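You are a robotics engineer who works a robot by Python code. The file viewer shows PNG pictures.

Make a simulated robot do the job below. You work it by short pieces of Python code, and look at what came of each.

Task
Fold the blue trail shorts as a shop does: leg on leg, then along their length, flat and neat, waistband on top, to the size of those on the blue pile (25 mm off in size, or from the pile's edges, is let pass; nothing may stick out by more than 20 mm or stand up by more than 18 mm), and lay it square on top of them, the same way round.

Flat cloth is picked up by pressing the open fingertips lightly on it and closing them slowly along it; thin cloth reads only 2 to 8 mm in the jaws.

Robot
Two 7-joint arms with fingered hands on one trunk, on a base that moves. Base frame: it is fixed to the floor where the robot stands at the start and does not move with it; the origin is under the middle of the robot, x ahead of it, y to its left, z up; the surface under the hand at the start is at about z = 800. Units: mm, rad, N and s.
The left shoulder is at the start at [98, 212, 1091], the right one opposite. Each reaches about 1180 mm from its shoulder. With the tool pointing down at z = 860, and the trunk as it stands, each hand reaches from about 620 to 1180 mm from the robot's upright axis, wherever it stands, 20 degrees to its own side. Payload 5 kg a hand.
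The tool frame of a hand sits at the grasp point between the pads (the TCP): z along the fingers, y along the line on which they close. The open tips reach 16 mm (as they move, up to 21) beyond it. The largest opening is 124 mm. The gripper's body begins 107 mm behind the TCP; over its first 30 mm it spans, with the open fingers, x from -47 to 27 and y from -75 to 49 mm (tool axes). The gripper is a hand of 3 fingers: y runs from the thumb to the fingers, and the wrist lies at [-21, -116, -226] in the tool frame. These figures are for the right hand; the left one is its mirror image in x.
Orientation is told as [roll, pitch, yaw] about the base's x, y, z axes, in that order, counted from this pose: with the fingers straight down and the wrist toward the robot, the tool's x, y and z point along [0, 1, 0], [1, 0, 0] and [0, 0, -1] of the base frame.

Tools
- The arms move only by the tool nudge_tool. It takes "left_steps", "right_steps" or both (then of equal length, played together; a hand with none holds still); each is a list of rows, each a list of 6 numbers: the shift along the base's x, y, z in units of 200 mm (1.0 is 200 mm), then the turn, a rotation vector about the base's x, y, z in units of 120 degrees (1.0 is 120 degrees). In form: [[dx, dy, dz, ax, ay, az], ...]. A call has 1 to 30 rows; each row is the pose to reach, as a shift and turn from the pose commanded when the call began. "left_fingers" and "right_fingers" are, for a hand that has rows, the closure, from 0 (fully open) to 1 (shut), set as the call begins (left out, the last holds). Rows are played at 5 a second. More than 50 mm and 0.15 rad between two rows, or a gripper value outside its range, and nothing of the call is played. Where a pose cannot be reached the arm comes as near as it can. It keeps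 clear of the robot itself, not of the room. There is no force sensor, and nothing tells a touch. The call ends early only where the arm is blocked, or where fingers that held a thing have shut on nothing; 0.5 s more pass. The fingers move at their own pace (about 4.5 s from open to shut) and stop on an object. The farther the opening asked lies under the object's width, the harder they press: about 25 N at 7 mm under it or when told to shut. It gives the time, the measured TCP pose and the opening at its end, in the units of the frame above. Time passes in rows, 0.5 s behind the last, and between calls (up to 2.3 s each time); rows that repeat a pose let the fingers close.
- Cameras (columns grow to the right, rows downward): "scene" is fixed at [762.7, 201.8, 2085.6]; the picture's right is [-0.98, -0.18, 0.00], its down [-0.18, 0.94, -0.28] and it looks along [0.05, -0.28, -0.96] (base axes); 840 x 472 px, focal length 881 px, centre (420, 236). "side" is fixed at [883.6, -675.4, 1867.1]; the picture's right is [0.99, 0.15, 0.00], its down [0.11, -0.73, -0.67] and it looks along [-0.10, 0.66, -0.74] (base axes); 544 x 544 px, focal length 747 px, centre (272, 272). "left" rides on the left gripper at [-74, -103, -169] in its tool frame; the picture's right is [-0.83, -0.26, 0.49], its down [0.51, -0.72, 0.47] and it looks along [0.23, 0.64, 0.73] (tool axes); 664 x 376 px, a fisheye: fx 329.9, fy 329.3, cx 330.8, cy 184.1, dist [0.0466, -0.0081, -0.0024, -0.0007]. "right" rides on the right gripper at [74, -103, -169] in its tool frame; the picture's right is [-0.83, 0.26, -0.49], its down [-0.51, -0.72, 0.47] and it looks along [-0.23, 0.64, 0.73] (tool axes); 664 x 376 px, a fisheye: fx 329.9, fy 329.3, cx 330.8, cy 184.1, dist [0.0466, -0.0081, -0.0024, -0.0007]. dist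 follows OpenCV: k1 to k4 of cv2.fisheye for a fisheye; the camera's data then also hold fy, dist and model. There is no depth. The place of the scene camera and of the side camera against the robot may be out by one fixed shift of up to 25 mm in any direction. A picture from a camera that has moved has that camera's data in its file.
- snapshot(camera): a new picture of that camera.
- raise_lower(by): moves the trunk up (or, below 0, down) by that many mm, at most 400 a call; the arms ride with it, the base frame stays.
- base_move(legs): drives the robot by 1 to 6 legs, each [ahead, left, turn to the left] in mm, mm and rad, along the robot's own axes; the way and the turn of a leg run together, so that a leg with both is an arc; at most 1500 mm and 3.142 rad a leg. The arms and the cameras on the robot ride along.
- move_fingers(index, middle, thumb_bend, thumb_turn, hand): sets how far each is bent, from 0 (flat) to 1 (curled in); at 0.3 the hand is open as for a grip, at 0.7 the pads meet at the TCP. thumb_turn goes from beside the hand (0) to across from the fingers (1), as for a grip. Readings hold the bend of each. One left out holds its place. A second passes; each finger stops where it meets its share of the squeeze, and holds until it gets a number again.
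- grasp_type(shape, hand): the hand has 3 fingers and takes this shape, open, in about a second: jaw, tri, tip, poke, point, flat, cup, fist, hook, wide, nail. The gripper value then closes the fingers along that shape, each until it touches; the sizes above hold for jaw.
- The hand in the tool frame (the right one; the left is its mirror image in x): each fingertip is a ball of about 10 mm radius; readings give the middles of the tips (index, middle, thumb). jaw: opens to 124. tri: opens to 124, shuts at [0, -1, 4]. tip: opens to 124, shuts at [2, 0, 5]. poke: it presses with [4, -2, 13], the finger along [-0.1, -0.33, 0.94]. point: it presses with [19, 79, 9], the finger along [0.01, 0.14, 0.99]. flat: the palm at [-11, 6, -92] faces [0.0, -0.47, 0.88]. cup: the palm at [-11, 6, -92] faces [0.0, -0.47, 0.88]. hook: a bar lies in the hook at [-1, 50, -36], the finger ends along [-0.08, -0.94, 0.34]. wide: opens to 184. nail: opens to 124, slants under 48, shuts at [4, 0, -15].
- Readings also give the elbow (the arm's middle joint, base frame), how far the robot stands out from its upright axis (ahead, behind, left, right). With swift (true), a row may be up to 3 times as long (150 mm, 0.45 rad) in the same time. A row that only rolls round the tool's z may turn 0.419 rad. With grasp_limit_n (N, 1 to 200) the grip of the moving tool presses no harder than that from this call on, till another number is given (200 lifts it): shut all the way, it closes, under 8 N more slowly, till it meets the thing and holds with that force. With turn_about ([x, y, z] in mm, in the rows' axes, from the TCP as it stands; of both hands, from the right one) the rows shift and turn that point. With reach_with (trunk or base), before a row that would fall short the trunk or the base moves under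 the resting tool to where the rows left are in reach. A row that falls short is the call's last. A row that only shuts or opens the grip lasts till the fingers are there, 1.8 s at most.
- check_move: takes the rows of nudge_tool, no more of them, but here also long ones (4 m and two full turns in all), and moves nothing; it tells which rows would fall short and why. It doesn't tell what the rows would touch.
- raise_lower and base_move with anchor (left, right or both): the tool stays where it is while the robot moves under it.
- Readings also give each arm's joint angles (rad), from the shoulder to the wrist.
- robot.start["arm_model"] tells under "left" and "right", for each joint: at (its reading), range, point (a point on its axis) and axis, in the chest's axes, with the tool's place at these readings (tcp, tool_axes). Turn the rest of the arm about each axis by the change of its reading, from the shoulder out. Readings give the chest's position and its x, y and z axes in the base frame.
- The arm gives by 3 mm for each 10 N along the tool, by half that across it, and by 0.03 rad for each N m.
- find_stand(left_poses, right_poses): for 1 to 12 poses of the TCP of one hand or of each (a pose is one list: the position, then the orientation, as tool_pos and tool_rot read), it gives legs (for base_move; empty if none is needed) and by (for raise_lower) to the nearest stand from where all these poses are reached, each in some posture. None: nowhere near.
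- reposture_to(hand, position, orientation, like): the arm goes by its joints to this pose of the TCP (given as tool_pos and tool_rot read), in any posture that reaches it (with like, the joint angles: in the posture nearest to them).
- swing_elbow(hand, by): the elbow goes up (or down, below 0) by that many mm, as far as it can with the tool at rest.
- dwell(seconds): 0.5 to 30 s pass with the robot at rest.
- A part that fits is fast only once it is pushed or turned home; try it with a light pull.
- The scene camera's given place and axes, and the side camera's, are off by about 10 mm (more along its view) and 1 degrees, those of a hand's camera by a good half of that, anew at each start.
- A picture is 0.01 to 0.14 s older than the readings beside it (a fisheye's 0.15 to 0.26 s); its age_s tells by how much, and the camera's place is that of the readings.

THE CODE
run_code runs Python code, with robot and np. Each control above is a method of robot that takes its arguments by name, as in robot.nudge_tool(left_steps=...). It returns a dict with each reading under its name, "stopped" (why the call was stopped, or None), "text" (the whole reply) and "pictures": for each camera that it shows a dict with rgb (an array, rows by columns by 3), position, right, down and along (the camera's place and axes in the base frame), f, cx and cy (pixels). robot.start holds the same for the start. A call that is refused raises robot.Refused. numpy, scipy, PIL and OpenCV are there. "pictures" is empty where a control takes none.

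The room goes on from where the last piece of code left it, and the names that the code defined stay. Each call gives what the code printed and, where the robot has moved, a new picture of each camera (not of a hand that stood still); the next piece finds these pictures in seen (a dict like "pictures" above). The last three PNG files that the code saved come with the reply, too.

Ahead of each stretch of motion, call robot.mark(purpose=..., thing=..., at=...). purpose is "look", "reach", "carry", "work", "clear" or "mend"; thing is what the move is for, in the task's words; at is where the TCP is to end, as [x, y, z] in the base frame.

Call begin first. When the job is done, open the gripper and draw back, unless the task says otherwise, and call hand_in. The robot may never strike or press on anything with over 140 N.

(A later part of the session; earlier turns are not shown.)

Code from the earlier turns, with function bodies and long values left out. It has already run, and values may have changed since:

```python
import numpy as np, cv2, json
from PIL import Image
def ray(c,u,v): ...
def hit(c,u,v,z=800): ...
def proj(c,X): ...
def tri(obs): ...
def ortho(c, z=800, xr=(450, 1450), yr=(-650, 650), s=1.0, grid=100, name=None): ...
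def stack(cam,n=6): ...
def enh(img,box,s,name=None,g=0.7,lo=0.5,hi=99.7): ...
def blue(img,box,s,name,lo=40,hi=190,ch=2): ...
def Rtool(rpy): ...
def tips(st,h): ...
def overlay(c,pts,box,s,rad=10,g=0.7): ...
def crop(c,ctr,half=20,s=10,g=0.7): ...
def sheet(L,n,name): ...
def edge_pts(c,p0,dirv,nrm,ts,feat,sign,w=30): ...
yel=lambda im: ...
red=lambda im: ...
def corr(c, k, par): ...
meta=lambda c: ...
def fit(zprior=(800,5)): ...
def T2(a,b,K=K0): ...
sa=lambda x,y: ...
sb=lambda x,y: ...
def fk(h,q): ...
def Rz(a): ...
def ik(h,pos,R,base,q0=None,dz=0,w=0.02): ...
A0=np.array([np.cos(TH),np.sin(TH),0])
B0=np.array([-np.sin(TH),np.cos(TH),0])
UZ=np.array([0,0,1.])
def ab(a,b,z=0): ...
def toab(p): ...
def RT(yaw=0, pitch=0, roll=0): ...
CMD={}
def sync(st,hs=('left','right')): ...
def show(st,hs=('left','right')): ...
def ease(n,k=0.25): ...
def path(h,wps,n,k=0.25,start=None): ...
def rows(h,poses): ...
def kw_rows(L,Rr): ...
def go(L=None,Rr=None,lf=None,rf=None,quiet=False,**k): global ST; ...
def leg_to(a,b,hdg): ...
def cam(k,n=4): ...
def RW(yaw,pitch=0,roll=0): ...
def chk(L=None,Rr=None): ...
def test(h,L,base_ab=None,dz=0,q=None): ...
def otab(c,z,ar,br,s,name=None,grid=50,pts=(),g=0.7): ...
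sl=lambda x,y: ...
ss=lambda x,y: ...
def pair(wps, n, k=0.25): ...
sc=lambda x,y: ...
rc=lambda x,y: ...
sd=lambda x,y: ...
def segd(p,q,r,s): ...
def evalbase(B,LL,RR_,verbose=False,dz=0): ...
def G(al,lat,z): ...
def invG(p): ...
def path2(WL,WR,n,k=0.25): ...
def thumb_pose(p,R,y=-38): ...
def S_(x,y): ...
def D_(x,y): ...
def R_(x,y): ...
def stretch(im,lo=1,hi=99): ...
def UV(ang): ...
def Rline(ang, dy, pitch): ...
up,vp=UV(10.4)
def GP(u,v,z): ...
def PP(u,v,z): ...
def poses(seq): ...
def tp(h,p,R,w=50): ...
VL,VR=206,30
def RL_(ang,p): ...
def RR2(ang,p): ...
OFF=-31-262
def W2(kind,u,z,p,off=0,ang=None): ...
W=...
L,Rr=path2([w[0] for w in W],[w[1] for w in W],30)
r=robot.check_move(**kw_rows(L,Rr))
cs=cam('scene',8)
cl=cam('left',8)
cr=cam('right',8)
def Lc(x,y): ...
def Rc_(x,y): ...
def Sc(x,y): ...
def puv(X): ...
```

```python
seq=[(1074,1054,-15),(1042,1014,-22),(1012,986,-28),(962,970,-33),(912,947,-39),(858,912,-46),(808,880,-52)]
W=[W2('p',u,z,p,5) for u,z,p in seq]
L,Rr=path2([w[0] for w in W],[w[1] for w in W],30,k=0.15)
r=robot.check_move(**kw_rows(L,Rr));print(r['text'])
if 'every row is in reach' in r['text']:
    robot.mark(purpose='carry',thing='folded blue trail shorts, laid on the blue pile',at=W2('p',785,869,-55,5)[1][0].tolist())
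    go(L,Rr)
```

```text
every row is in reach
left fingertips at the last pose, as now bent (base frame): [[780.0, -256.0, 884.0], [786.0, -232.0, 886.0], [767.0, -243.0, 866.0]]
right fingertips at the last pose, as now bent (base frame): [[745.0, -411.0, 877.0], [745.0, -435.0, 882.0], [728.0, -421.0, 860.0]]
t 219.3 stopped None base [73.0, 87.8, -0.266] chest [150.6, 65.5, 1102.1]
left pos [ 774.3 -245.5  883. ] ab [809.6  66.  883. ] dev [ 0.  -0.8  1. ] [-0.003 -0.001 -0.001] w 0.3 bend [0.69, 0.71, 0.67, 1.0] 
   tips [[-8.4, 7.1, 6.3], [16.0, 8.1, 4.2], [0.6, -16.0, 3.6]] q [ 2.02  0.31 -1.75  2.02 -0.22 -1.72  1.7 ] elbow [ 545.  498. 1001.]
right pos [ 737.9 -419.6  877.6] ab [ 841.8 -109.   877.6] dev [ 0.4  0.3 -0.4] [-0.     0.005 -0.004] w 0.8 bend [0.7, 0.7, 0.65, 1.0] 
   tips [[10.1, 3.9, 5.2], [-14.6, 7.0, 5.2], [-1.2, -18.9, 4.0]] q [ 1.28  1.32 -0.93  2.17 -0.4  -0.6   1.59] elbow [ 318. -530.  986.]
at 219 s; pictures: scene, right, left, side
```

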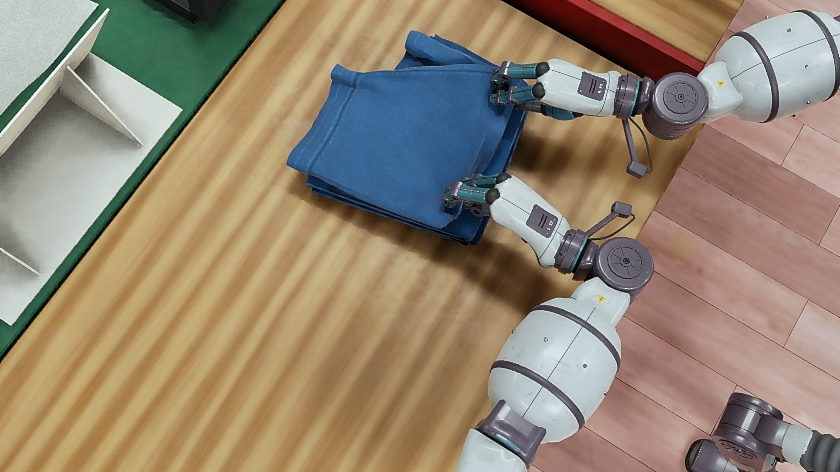

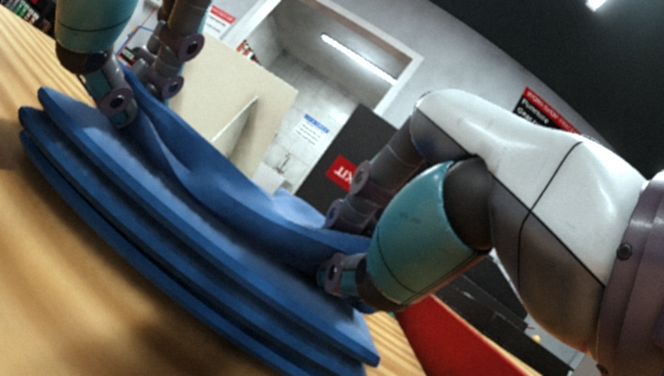

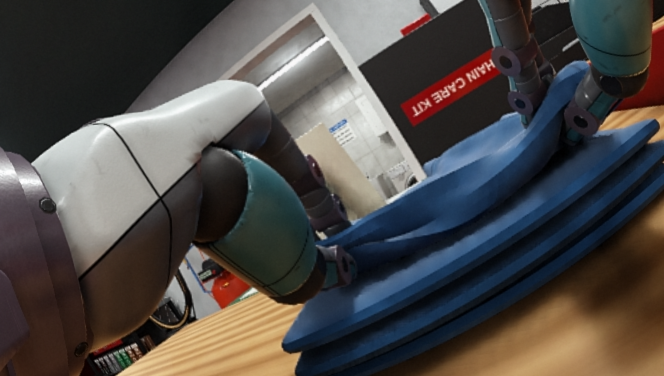

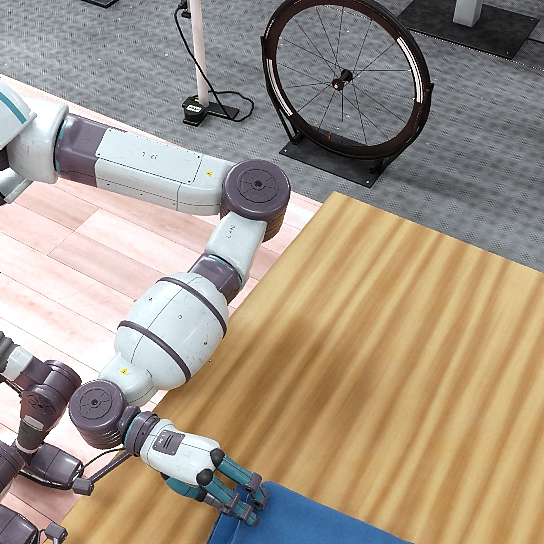

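```python
cs=cam('scene',8);cl=cam('left',8);cr=cam('right',8);cd=cam('side',8)
def opile(c,z,name=None,s=2.6,ur=(720,1110),vr=(-380,20),g=0.65,outline=True):
    uu=np.arange(ur[1],ur[0],-1/s);vv=np.arange(vr[1],vr[0],-1/s);Vm,Um=np.meshgrid(vv,uu)
    Am=Um*up[0]+Vm*vp[0];Bm=Um*up[1]+Vm*vp[1]
    X=Am[...,None]*A0+Bm[...,None]*B0+z*UZ
    uv=proj(c,X).astype(np.float32)-0.5
    im=cv2.remap(np.ascontiguousarray(c['rgb']),uv[...,0],uv[...,1],cv2.INTER_CUBIC)
    im=(255*(im/255.)**g).astype(np.uint8);ov=im.copy()
    for x in range(750,ur[1]+1,50): r=int((ur[1]-x)*s);cv2.line(ov,(0,r),(im.shape[1],r),(255,255,255),1)
    for y in range(-350,vr[1]+1,50): q=int((vr[1]-y)*s);cv2.line(ov,(q,0),(q,im.shape[0]),(255,255,255),1)
    im=cv2.addWeighted(ov,0.25,im,0.75,0)
    for x in range(750,ur[1]+1,50): cv2.putText(im,str(x),(2,int((ur[1]-x)*s)-2),0,0.4,(255,0,0),1)
    for y in range(-350,vr[1]+1,50): cv2.putText(im,str(y),(int((vr[1]-y)*s)+2,12),0,0.4,(255,0,0),1)
    if outline:
        O=np.array([(1023,163),(1057,-25),(1022,-33),(993,-58),(1008,-133),(845,-151),(812,-160),(763,107)],float)
        Q=np.stack([(vr[1]-O@vp)*s,(ur[1]-O@up)*s],1).astype(np.int32);cv2.polylines(im,[Q],True,(255,0,0),1)
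    if name: Image.fromarray(im).save(name)
    return im
opile(cs,853,'s.png')
Image.fromarray(np.vstack([enh(cl['rgb'],(264,30,664,376),2.4,g=0.5),enh(cr['rgb'],(0,30,400,376),2.4,g=0.55)])).save('h.png')
```

```text
at 219 s; pictures: s.png, h.png
```

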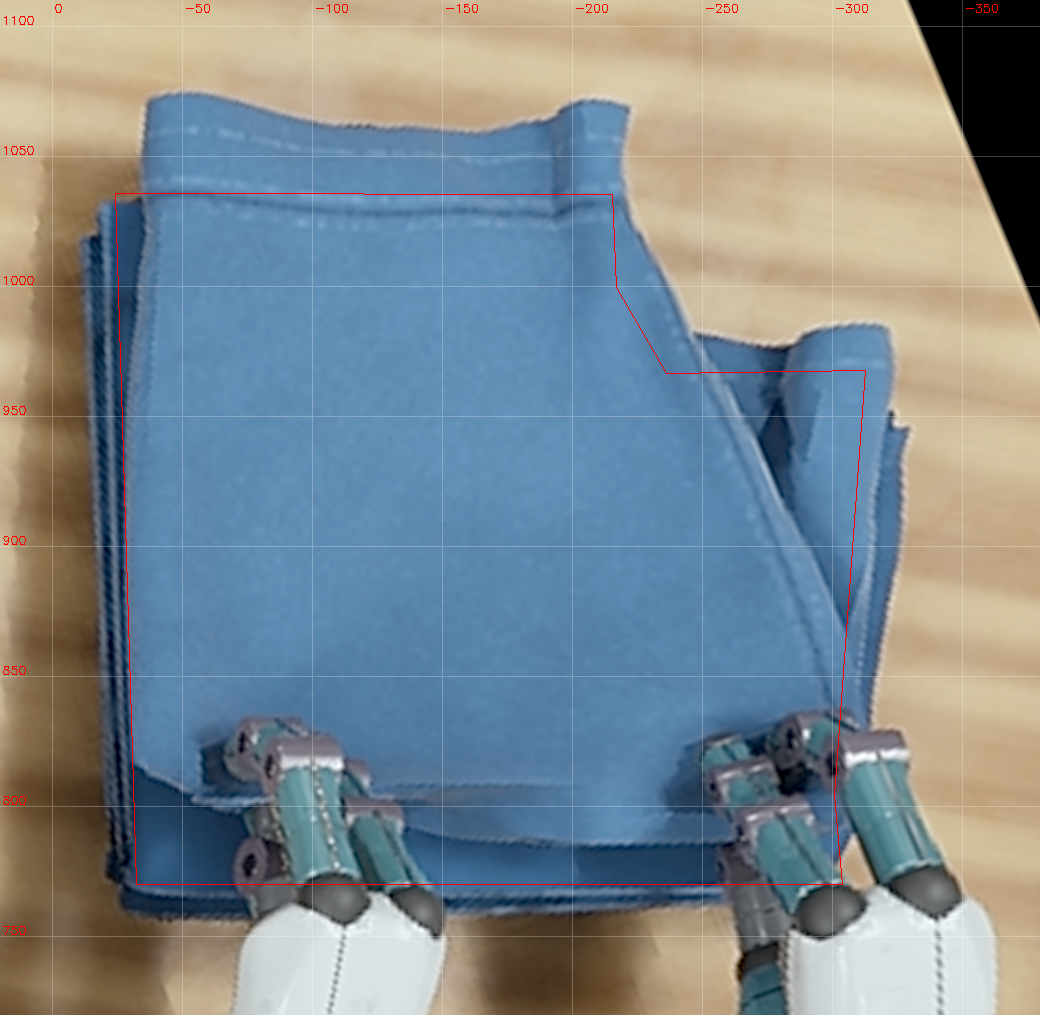

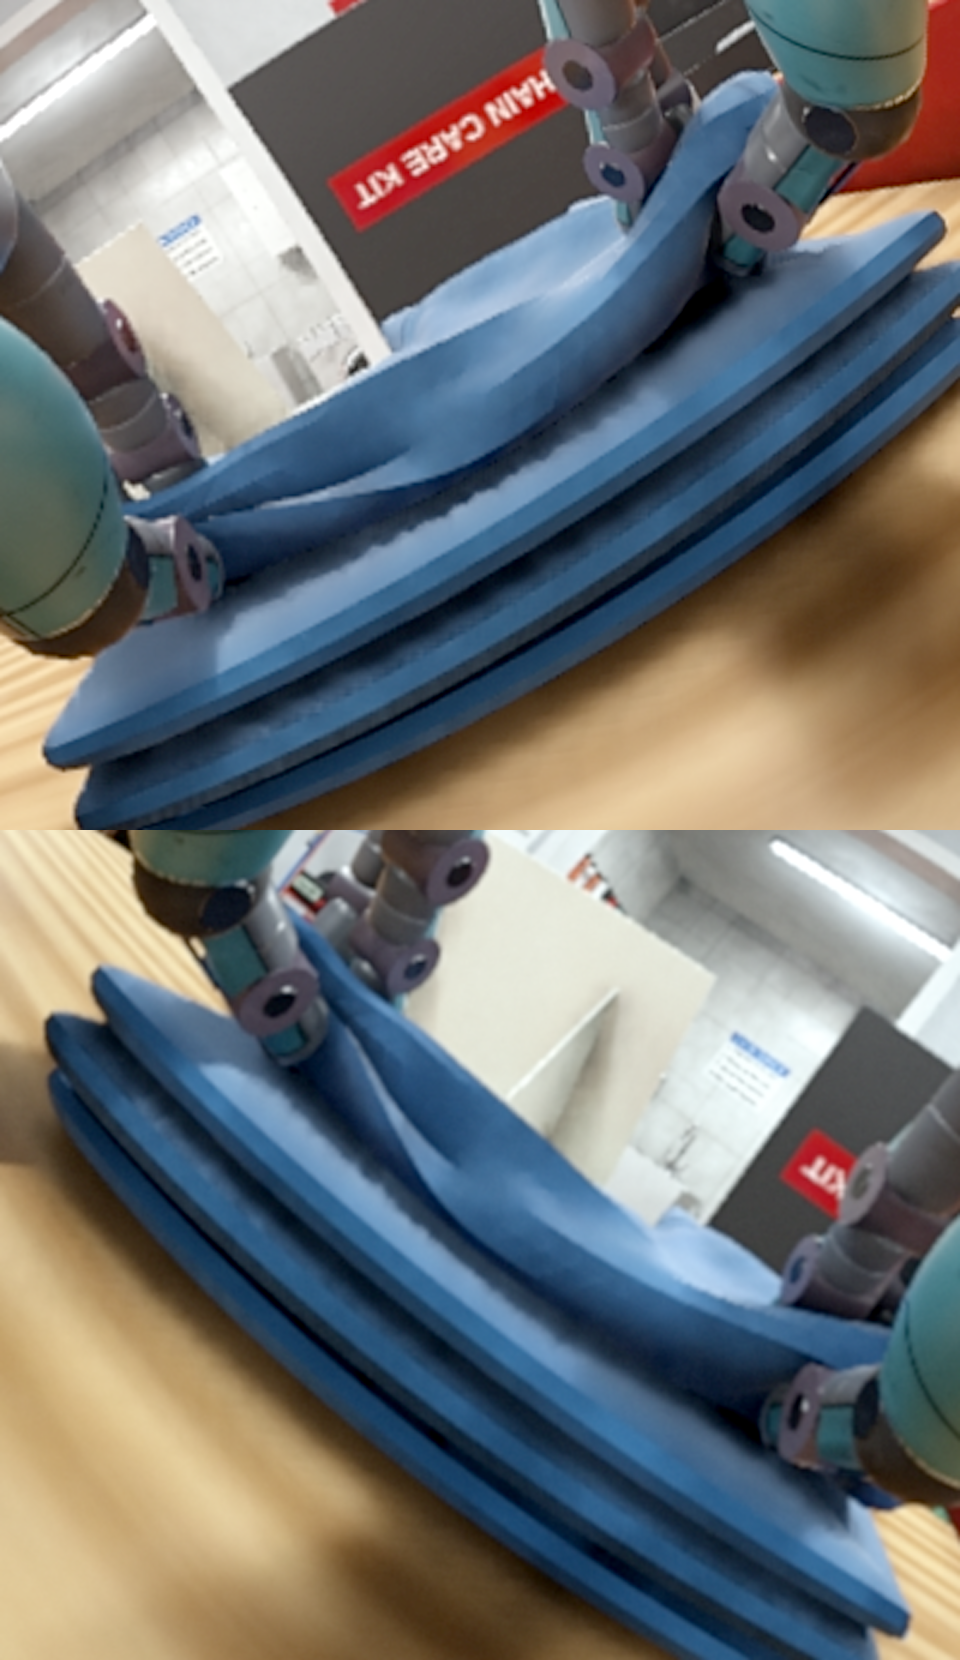

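```python
W=[W2('p',781,872,-56,8)]
L,Rr=path2([w[0] for w in W],[w[1] for w in W],5)
robot.mark(purpose='carry',thing='folded blue trail shorts, laid on the blue pile',at=Rr[-1][0].tolist())
go(L,Rr)
cs=cam('scene',4);opile(cs,853,'s.png')
```

```text
t 220.7 stopped None base [73.0, 87.8, -0.266] chest [150.3, 65.5, 1101.8]
left pos [ 747.9 -236.8  875.7] ab [781.9  64.  875.7] dev [-0.5 -0.6  1.7] [-0.004 -0.001 -0.005] w 0.0 bend [0.68, 0.7, 0.67, 1.0] 
   tips [[-8.4, 7.1, 6.3], [16.0, 8.1, 4.2], [-0.8, -15.7, 4.6]] q [ 2.    0.3  -1.81  2.06 -0.32 -1.79  1.72] elbow [545. 493. 991.]
right pos [ 712.7 -410.5  870.4] ab [ 815.1 -110.1  870.4] dev [1.  0.9 0.4] [ 0.003  0.    -0.004] w 0.6 bend [0.7, 0.7, 0.65, 1.0] 
   tips [[10.1, 3.9, 5.2], [-14.6, 7.0, 5.2], [-1.2, -18.9, 4.0]] q [ 1.15  1.35 -0.88  2.21 -0.64 -0.64  1.77] elbow [ 298. -537.  986.]
at 221 s; pictures: scene, right, left, side, s.png
```

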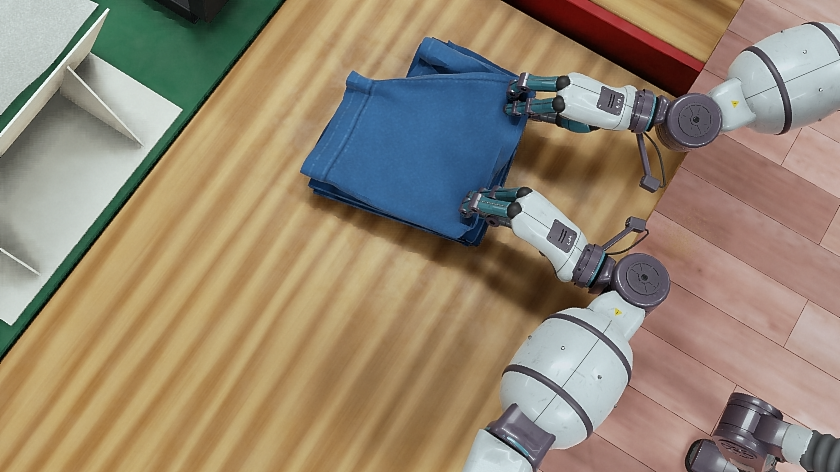

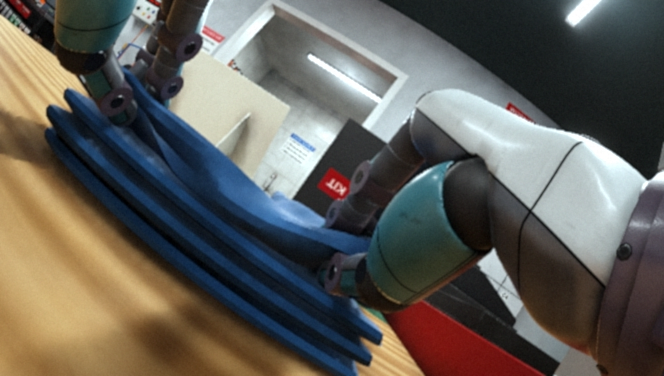

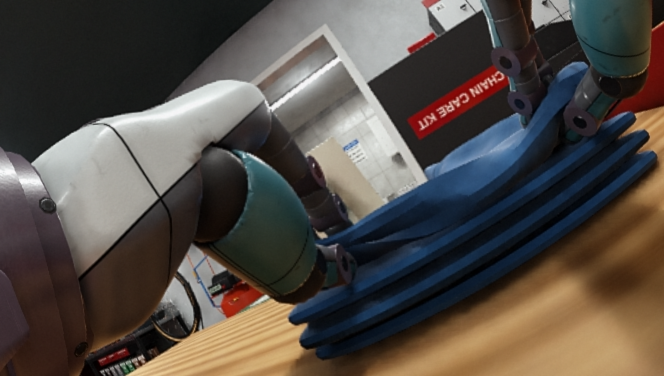

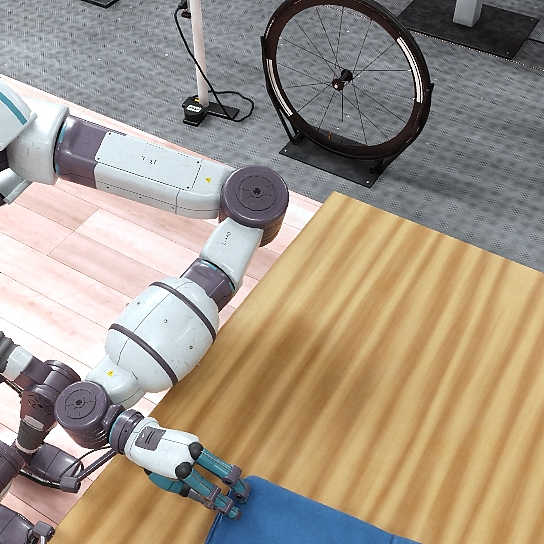

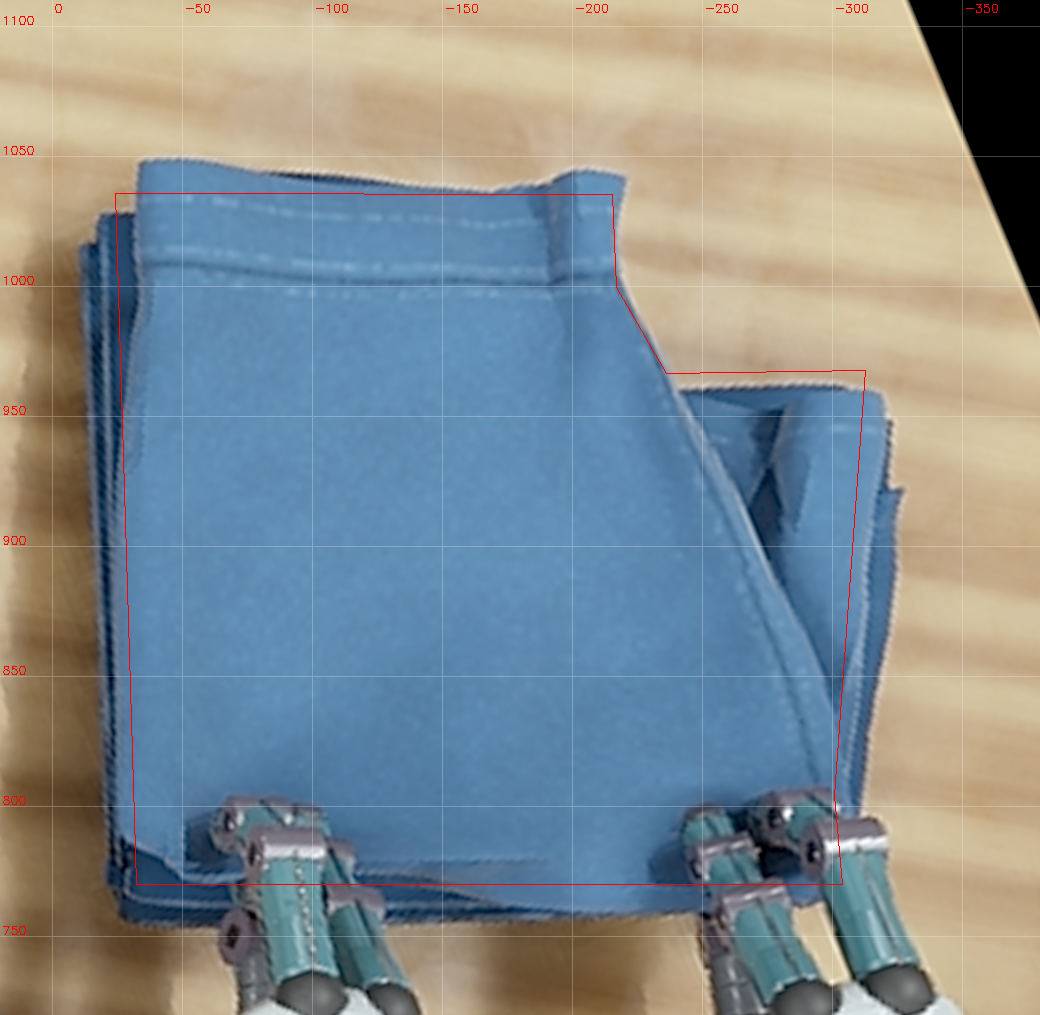

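```python
seq=[(781,875),(781,877.5),(781,880),(781,882),(780,884),(778,886),(774,888),(767,890),(757,891),(745,892),(733,894),(722,898),(714,904),(710,909),(709,911)]
W=[W2('p',u,z,-56,8) for u,z in seq]
L=[w[0] for w in W];Rr=[w[1] for w in W]
r=robot.check_move(**kw_rows(L,Rr));print(r['text'])
if 'every row is in reach' in r['text']:
    robot.mark(purpose='clear',thing='folded blue trail shorts',at=Rr[-1][0].tolist())
    go(L,Rr,lf=0.62,rf=0.62)
    cs=cam('scene',8);cl=cam('left',8);cr=cam('right',8);cd=cam('side',8)
    opile(cs,853,'s.png')
    Image.fromarray(np.vstack([enh(cl['rgb'],(264,30,664,376),2.4,g=0.5),enh(cr['rgb'],(0,30,400,376),2.4,g=0.55)])).save('h.png')
```

```text
every row is in reach
left fingertips at the last pose, as now bent (base frame): [[684.0, -233.0, 915.0], [690.0, -208.0, 918.0], [672.0, -221.0, 898.0]]
right fingertips at the last pose, as now bent (base frame): [[648.0, -387.0, 908.0], [648.0, -412.0, 913.0], [633.0, -399.0, 891.0]]
t 224.0 stopped None base [73.0, 87.8, -0.266] chest [150.6, 64.9, 1101.5]
left pos [ 677.8 -221.8  913. ] ab [711.3  51.4 913. ] dev [-0.2 -0.4  0. ] [-0.001  0.001 -0.003] w 46.5 bend [0.55, 0.55, 0.55, 1.0] 
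   tips [[-8.5, 33.1, 4.6], [15.7, 33.0, 5.0], [0.6, -35.3, 4.2]] q [ 2.02  0.26 -1.79  2.22 -0.3  -1.97  1.65] elbow [ 553.  475. 1000.]
right pos [ 641.2 -396.3  909.4] ab [ 743.5 -124.   909.4] dev [-0.   0.3  0.4] [ 0.003  0.    -0.004] w 48.7 bend [0.55, 0.55, 0.54, 1.0] 
   tips [[8.1, 34.1, 4.7], [-16.2, 33.9, 5.0], [0.1, -35.2, 3.3]] q [ 1.09  1.54 -0.86  2.4  -0.66 -0.74  1.88] elbow [ 254. -560. 1065.]
at 224 s; pictures: scene, right, left, side, s.png, h.png
```

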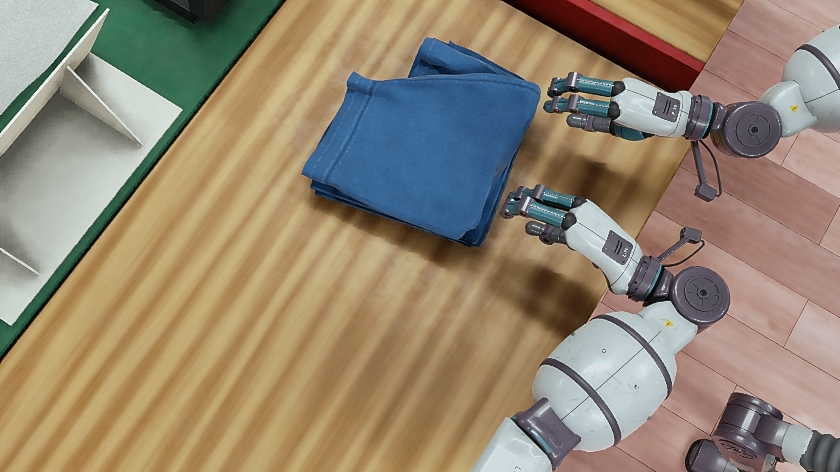

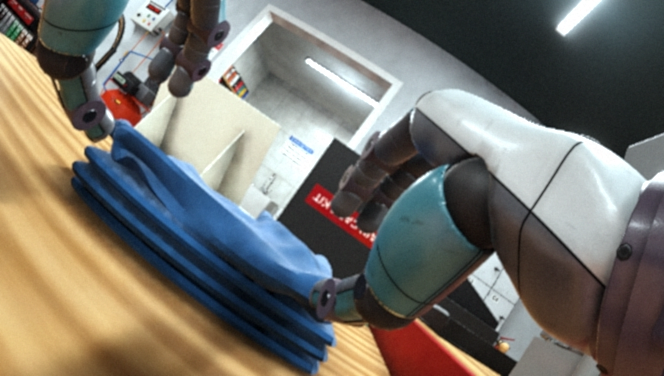

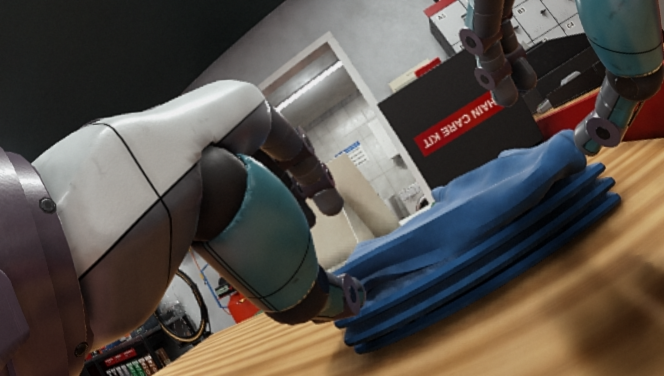

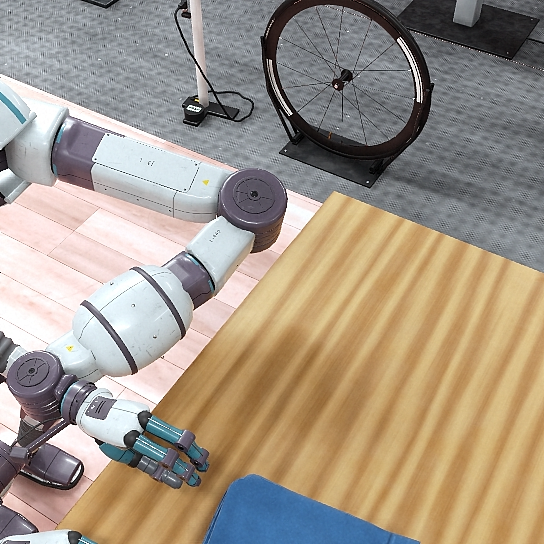

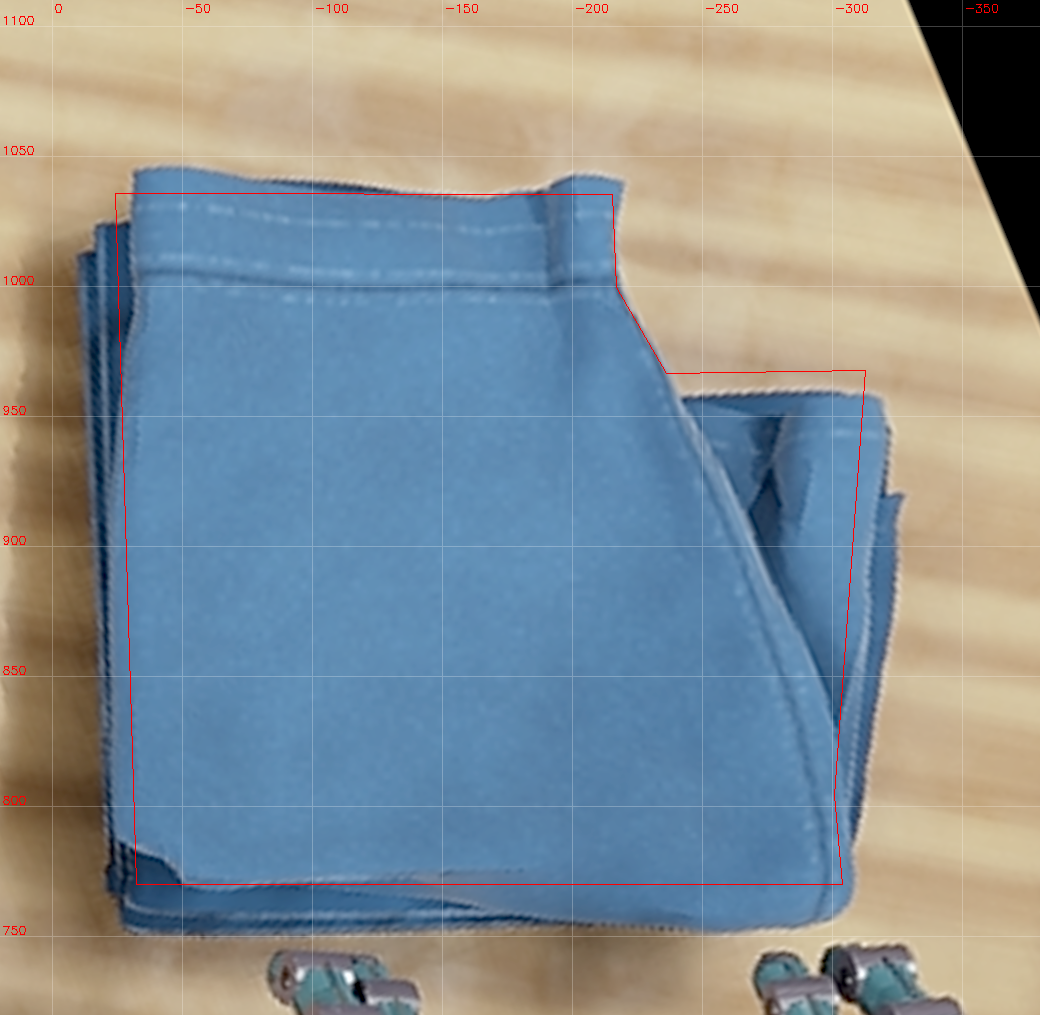

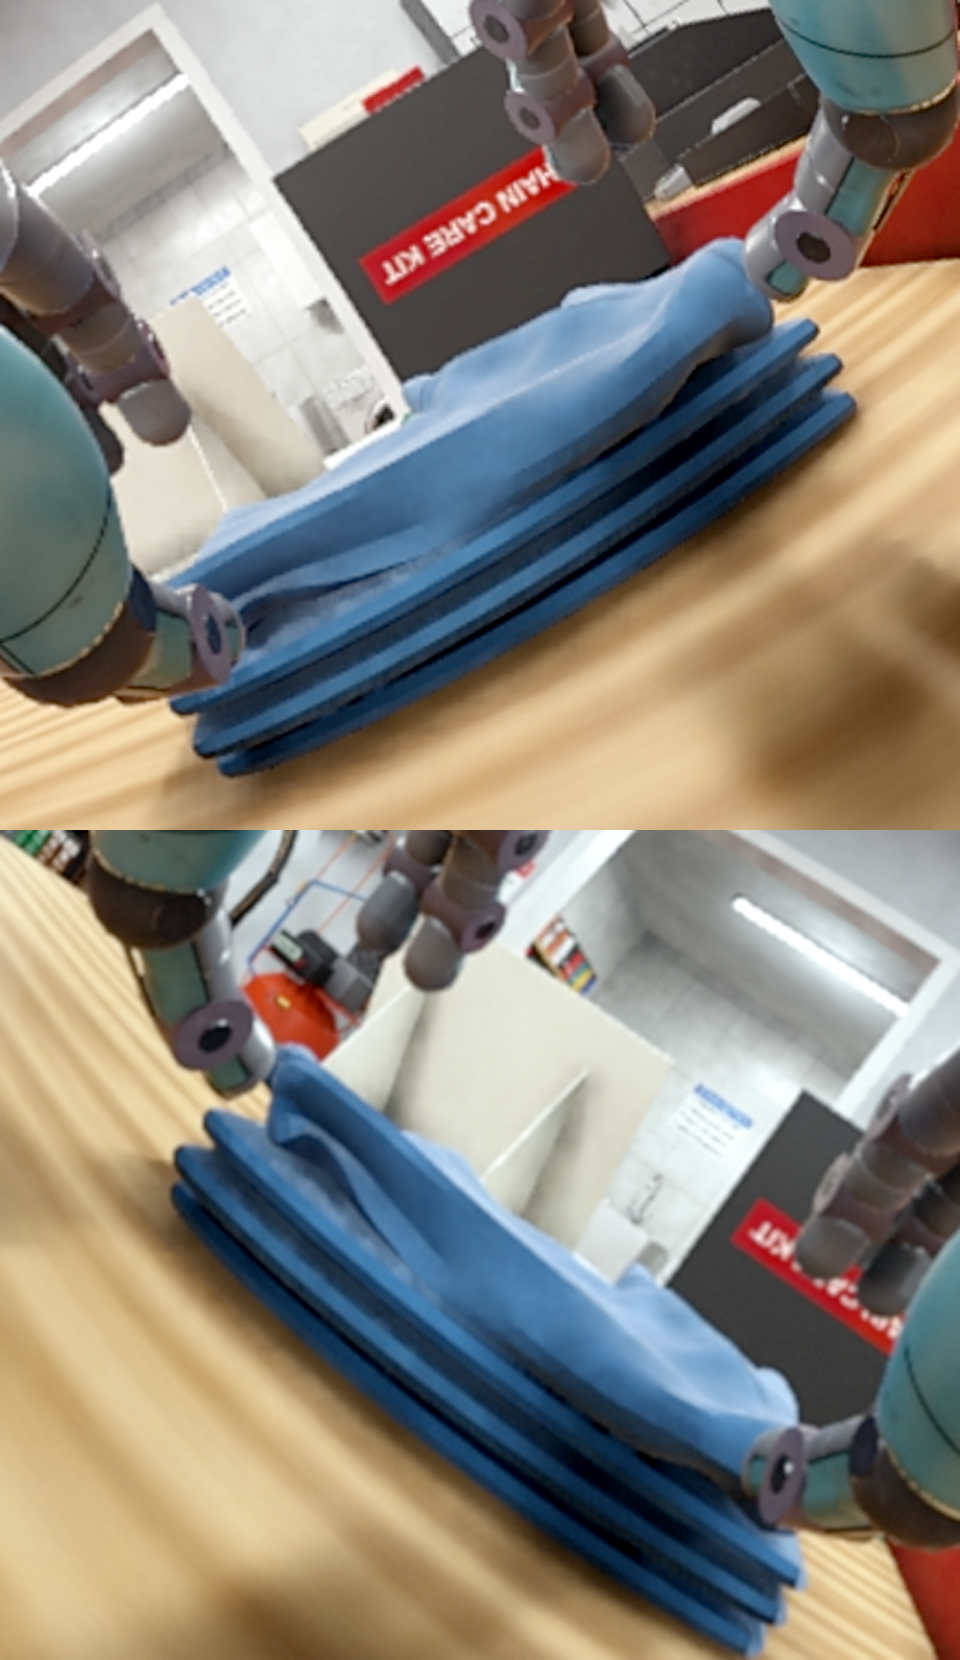

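```python
def P3(u,v,z):
    u=np.asarray(u,float);v=np.asarray(v,float);z=np.asarray(z,float)
    a=u*up[0]+v*vp[0];b=u*up[1]+v*vp[1]
    return a[...,None]*A0+b[...,None]*B0+z[...,None]*UZ
def front(c,u0,s=3.4,vr=(-370,20),zr=(795,925),g=0.5):
    vv=np.arange(vr[1],vr[0],-1/s);zz=np.arange(zr[1],zr[0],-1/s);Vm,Zm=np.meshgrid(vv,zz)
    uv=proj(c,P3(np.full_like(Vm,u0),Vm,Zm)).astype(np.float32)-0.5
    im=cv2.remap(np.ascontiguousarray(c['rgb']),uv[...,0],uv[...,1],cv2.INTER_CUBIC)
    im=(255*(im/255.)**g).astype(np.uint8);ov=im.copy()
    for z in range(800,zr[1],20): r=int((zr[1]-z)*s);cv2.line(ov,(0,r),(im.shape[1],r),(255,255,255),1)
    for y in range(-350,vr[1]+1,50): q=int((vr[1]-y)*s);cv2.line(ov,(q,0),(q,im.shape[0]),(255,255,255),1)
    im=cv2.addWeighted(ov,0.3,im,0.7,0)
    for z in range(800,zr[1],20): cv2.putText(im,str(z),(2,int((zr[1]-z)*s)-2),0,0.4,(255,0,0),1)
    for y in range(-350,vr[1]+1,50): cv2.putText(im,str(y),(int((vr[1]-y)*s)+2,12),0,0.4,(255,0,0),1)
    return im
print(puv(cl['position']),puv(cr['position']),puv(cs['position']),puv(cd['position']))
Image.fromarray(np.vstack([front(cl,762),front(cr,762,g=0.6)])).save('f.png')
im=opile(cs,860,None,outline=False);Image.fromarray(stretch(im,8,99.5)).save('s.png')
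```

```text
[ 498. -129.  924.] [ 497. -208.  910.] [ 703.  344. 2102.] [1003. -489. 1883.]
at 224 s; pictures: f.png, s.png
```

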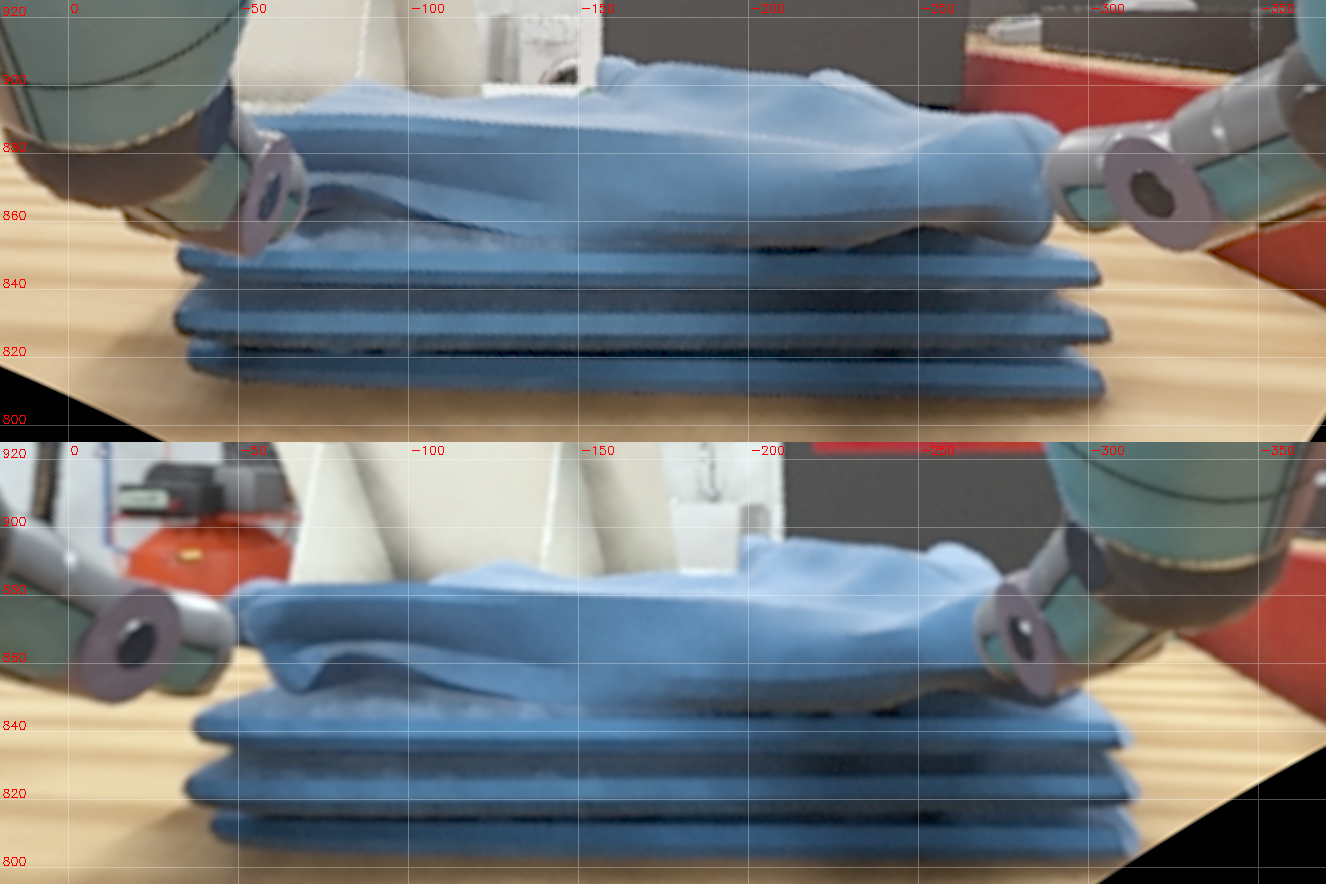

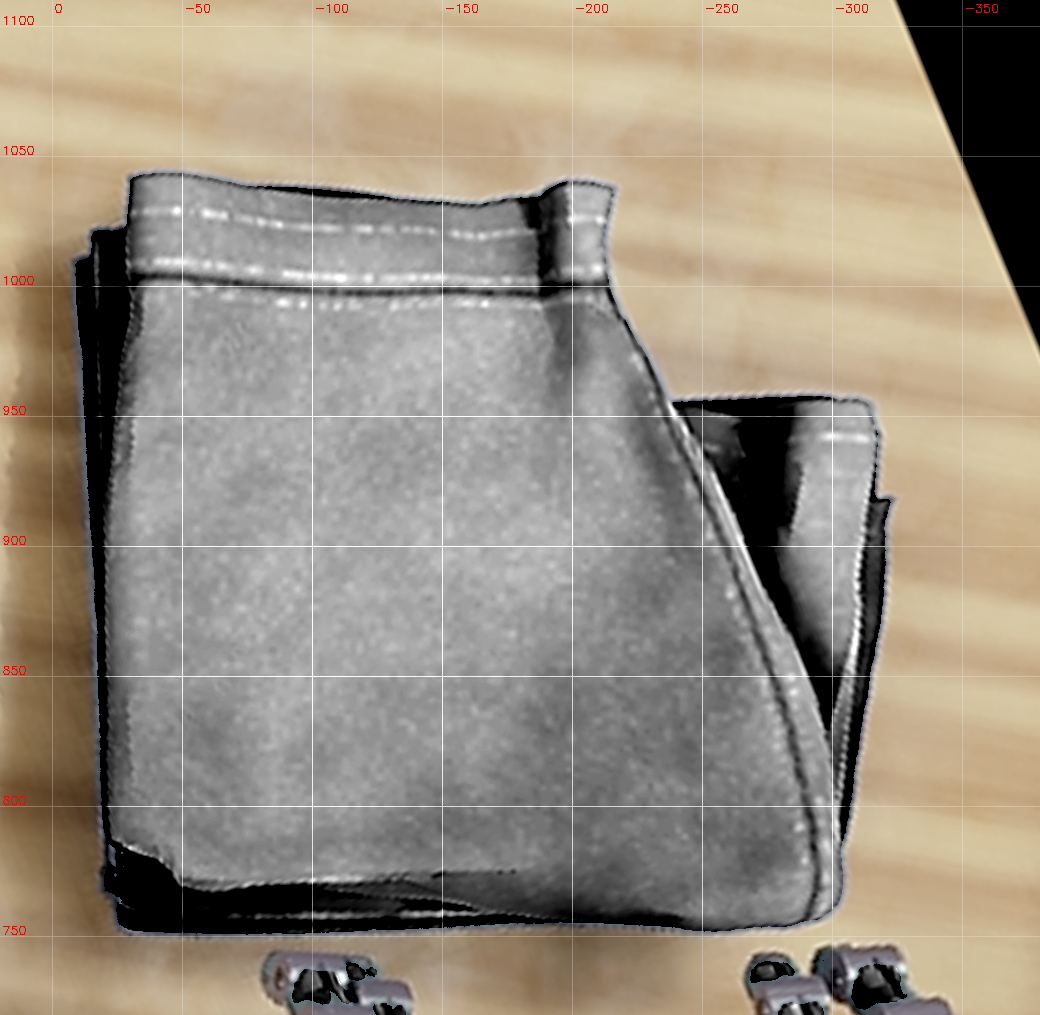

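```python
def RP(yaw,p=0): return RT(10.4+yaw,p)
WL=[(P3(725,-72,945),RP(-6,-35)),(P3(760,-70,950),RP(-8,-5))]
WR=[(P3(725,-268,945),RP(6,-35)),(P3(760,-280,950),RP(8,-5))]
L,Rr=path2(WL,WR,12)
r=chk(L,Rr)
if 'every row is in reach' in r['text']:
    robot.mark(purpose='reach',thing='fold of the blue trail shorts, to pat it flat',at=Rr[-1][0].tolist())
    go(L,Rr,lf=0.8,rf=0.8)
    cs=cam('scene',8);cl=cam('left',10);cr=cam('right',10);cd=cam('side',8)
    Image.fromarray(np.hstack([opile(cl,862,None,s=1.9,outline=False),opile(cr,862,None,s=1.9,outline=False)])).save('h.png')
```

```text
left max step 10.0 0.097
right max step 11.4 0.097
every row is in reach
left fingertips at the last pose, as now bent (base frame): [[758.0, -244.0, 948.0], [766.0, -221.0, 948.0], [697.0, -213.0, 943.0]]
right fingertips at the last pose, as now bent (base frame): [[721.0, -425.0, 948.0], [719.0, -449.0, 948.0], [652.0, -428.0, 944.0]]
t 227.0 stopped None base [72.9, 87.8, -0.266] chest [150.2, 65.0, 1102.0]
left pos [ 729.6 -225.   950.4] ab [760.5  68.  950.4] dev [ 0.2 -0.4  0.4] [-0.002 -0.001 -0.001] w 24.1 bend [0.62, 0.62, 0.62, 1.0] 
   tips [[-7.9, 22.3, 4.4], [15.4, 22.6, 4.6], [-0.1, -23.7, 3.2]] q [ 2.02  0.3  -1.22  1.94  0.76 -1.78  1.31] elbow [ 549.  497. 1022.]
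right pos [ 686.3 -430.3  950.7] ab [ 798.1 -138.4  950.7] dev [-0.  -0.2  0.7] [-0.002 -0.002  0.001] w 22.7 bend [0.62, 0.62, 0.63, 1.0] 
   tips [[7.8, 21.8, 4.9], [-15.2, 22.4, 5.4], [-0.2, -23.0, 4.1]] q [ 1.66  1.2  -0.75  2.06  1.15 -1.3   0.56] elbow [ 390. -503. 1012.]
at 227 s; pictures: scene, right, left, side, h.png
```

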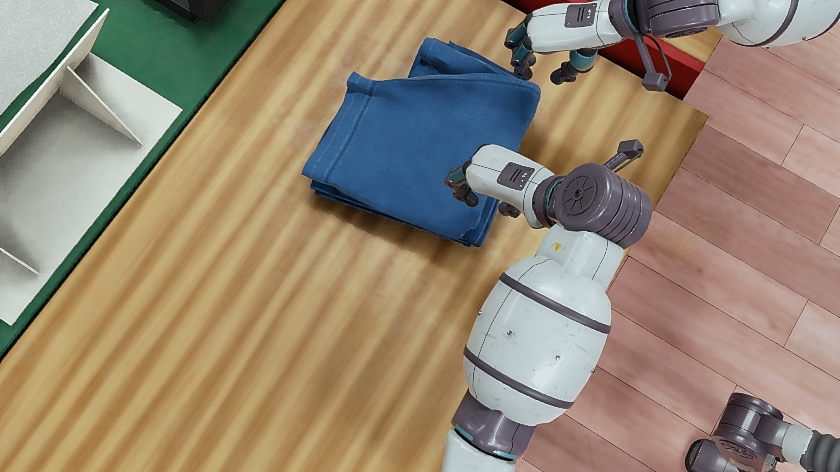

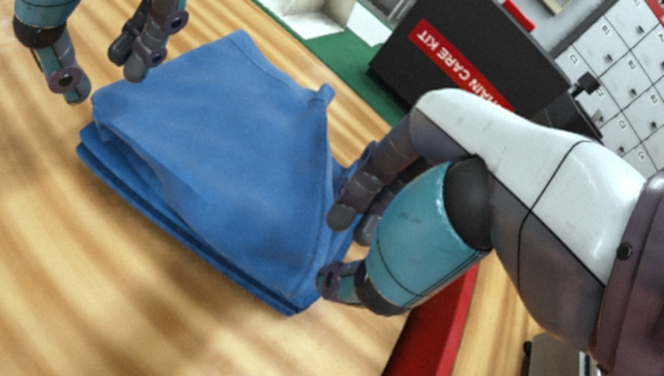

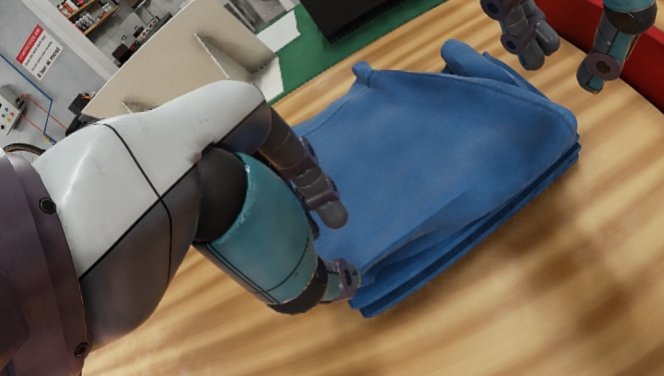

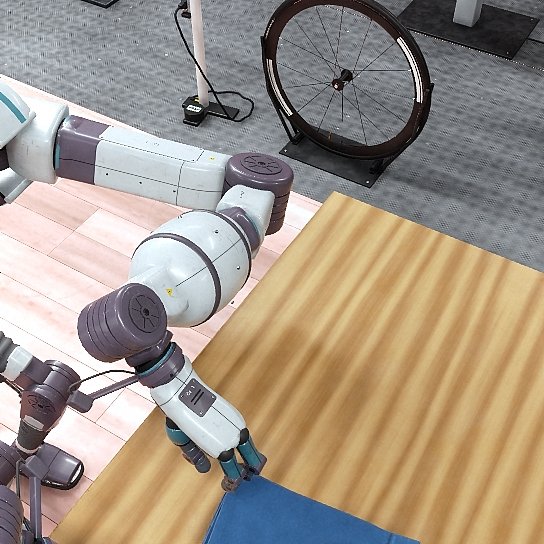

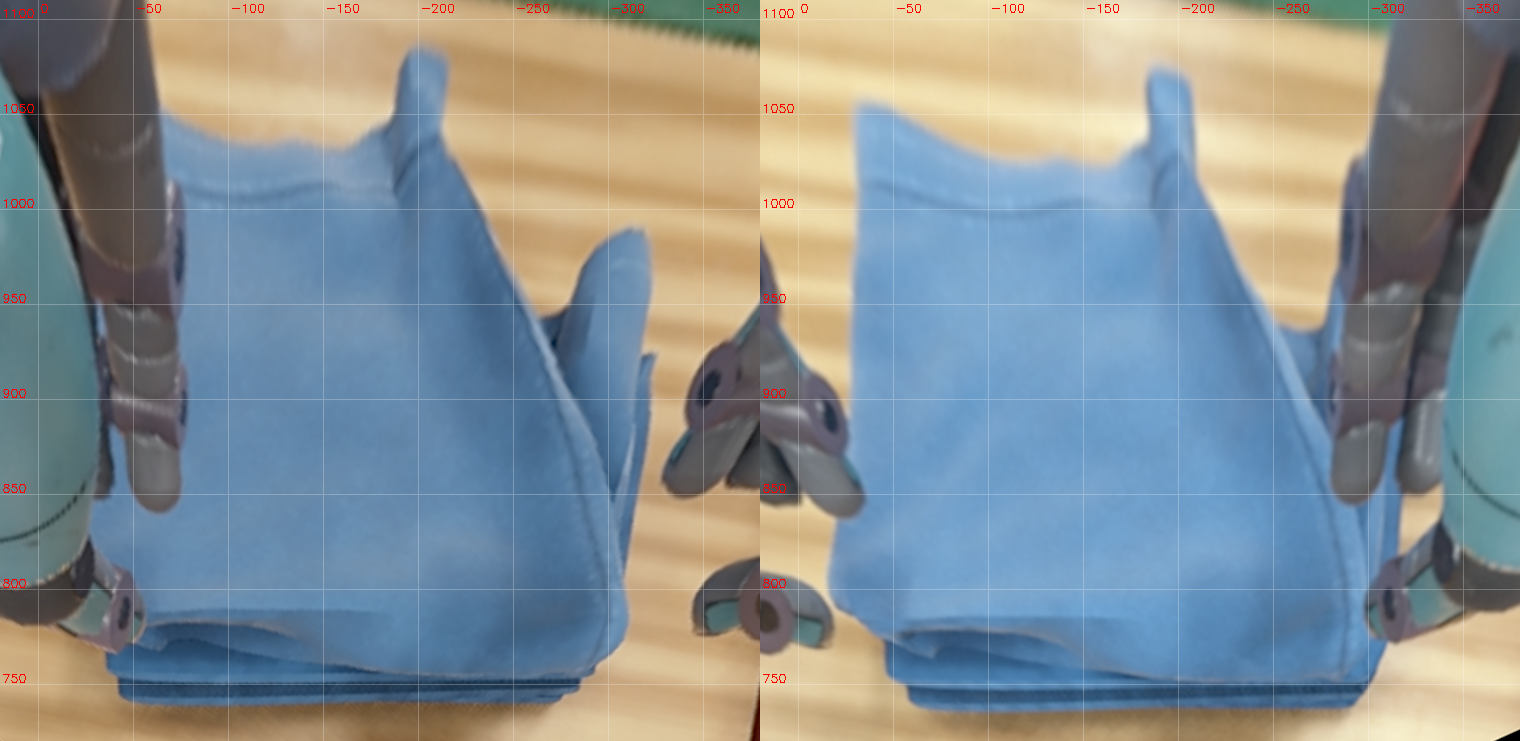

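```python
from scipy.optimize import minimize
import matplotlib
```

```text
Traceback (most recent call last):
  File "code96", line 3, in <module>
    import matplotlib
ModuleNotFoundError: No module named 'matplotlib'
at 227 s; pictures: none, as the robot has not moved
```

```python
cs=cam('scene',24);cl=cam('left',24);cr=cam('right',24)
def samp(c,z,s=1.0,ur=(720,1110),vr=(-380,20),ch=None):
    uu=np.arange(ur[1],ur[0],-1/s);vv=np.arange(vr[1],vr[0],-1/s);Vm,Um=np.meshgrid(vv,uu)
    uv=proj(c,P3(Um,Vm,np.zeros_like(Um)+z)).astype(np.float32)-0.5
    g=np.log(c['rgb'].astype(np.float32)[...,1:].mean(2)+8) if ch is None else ch
    return cv2.remap(np.ascontiguousarray(g),uv[...,0],uv[...,1],cv2.INTER_CUBIC)
def bp(g,a=1.3,b=6): return cv2.GaussianBlur(g,(0,0),a)-cv2.GaussianBlur(g,(0,0),b)
ims=[np.clip(128+bp(samp(c,862))*5000,0,255).astype(np.uint8) for c in (cs,cl,cr)]
Image.fromarray(cv2.resize(np.hstack(ims),None,fx=1.3,fy=1.3)).save('t.png')
print(cs['rgb'].dtype)
```

```text
uint8
at 227 s; pictures: t.png
```

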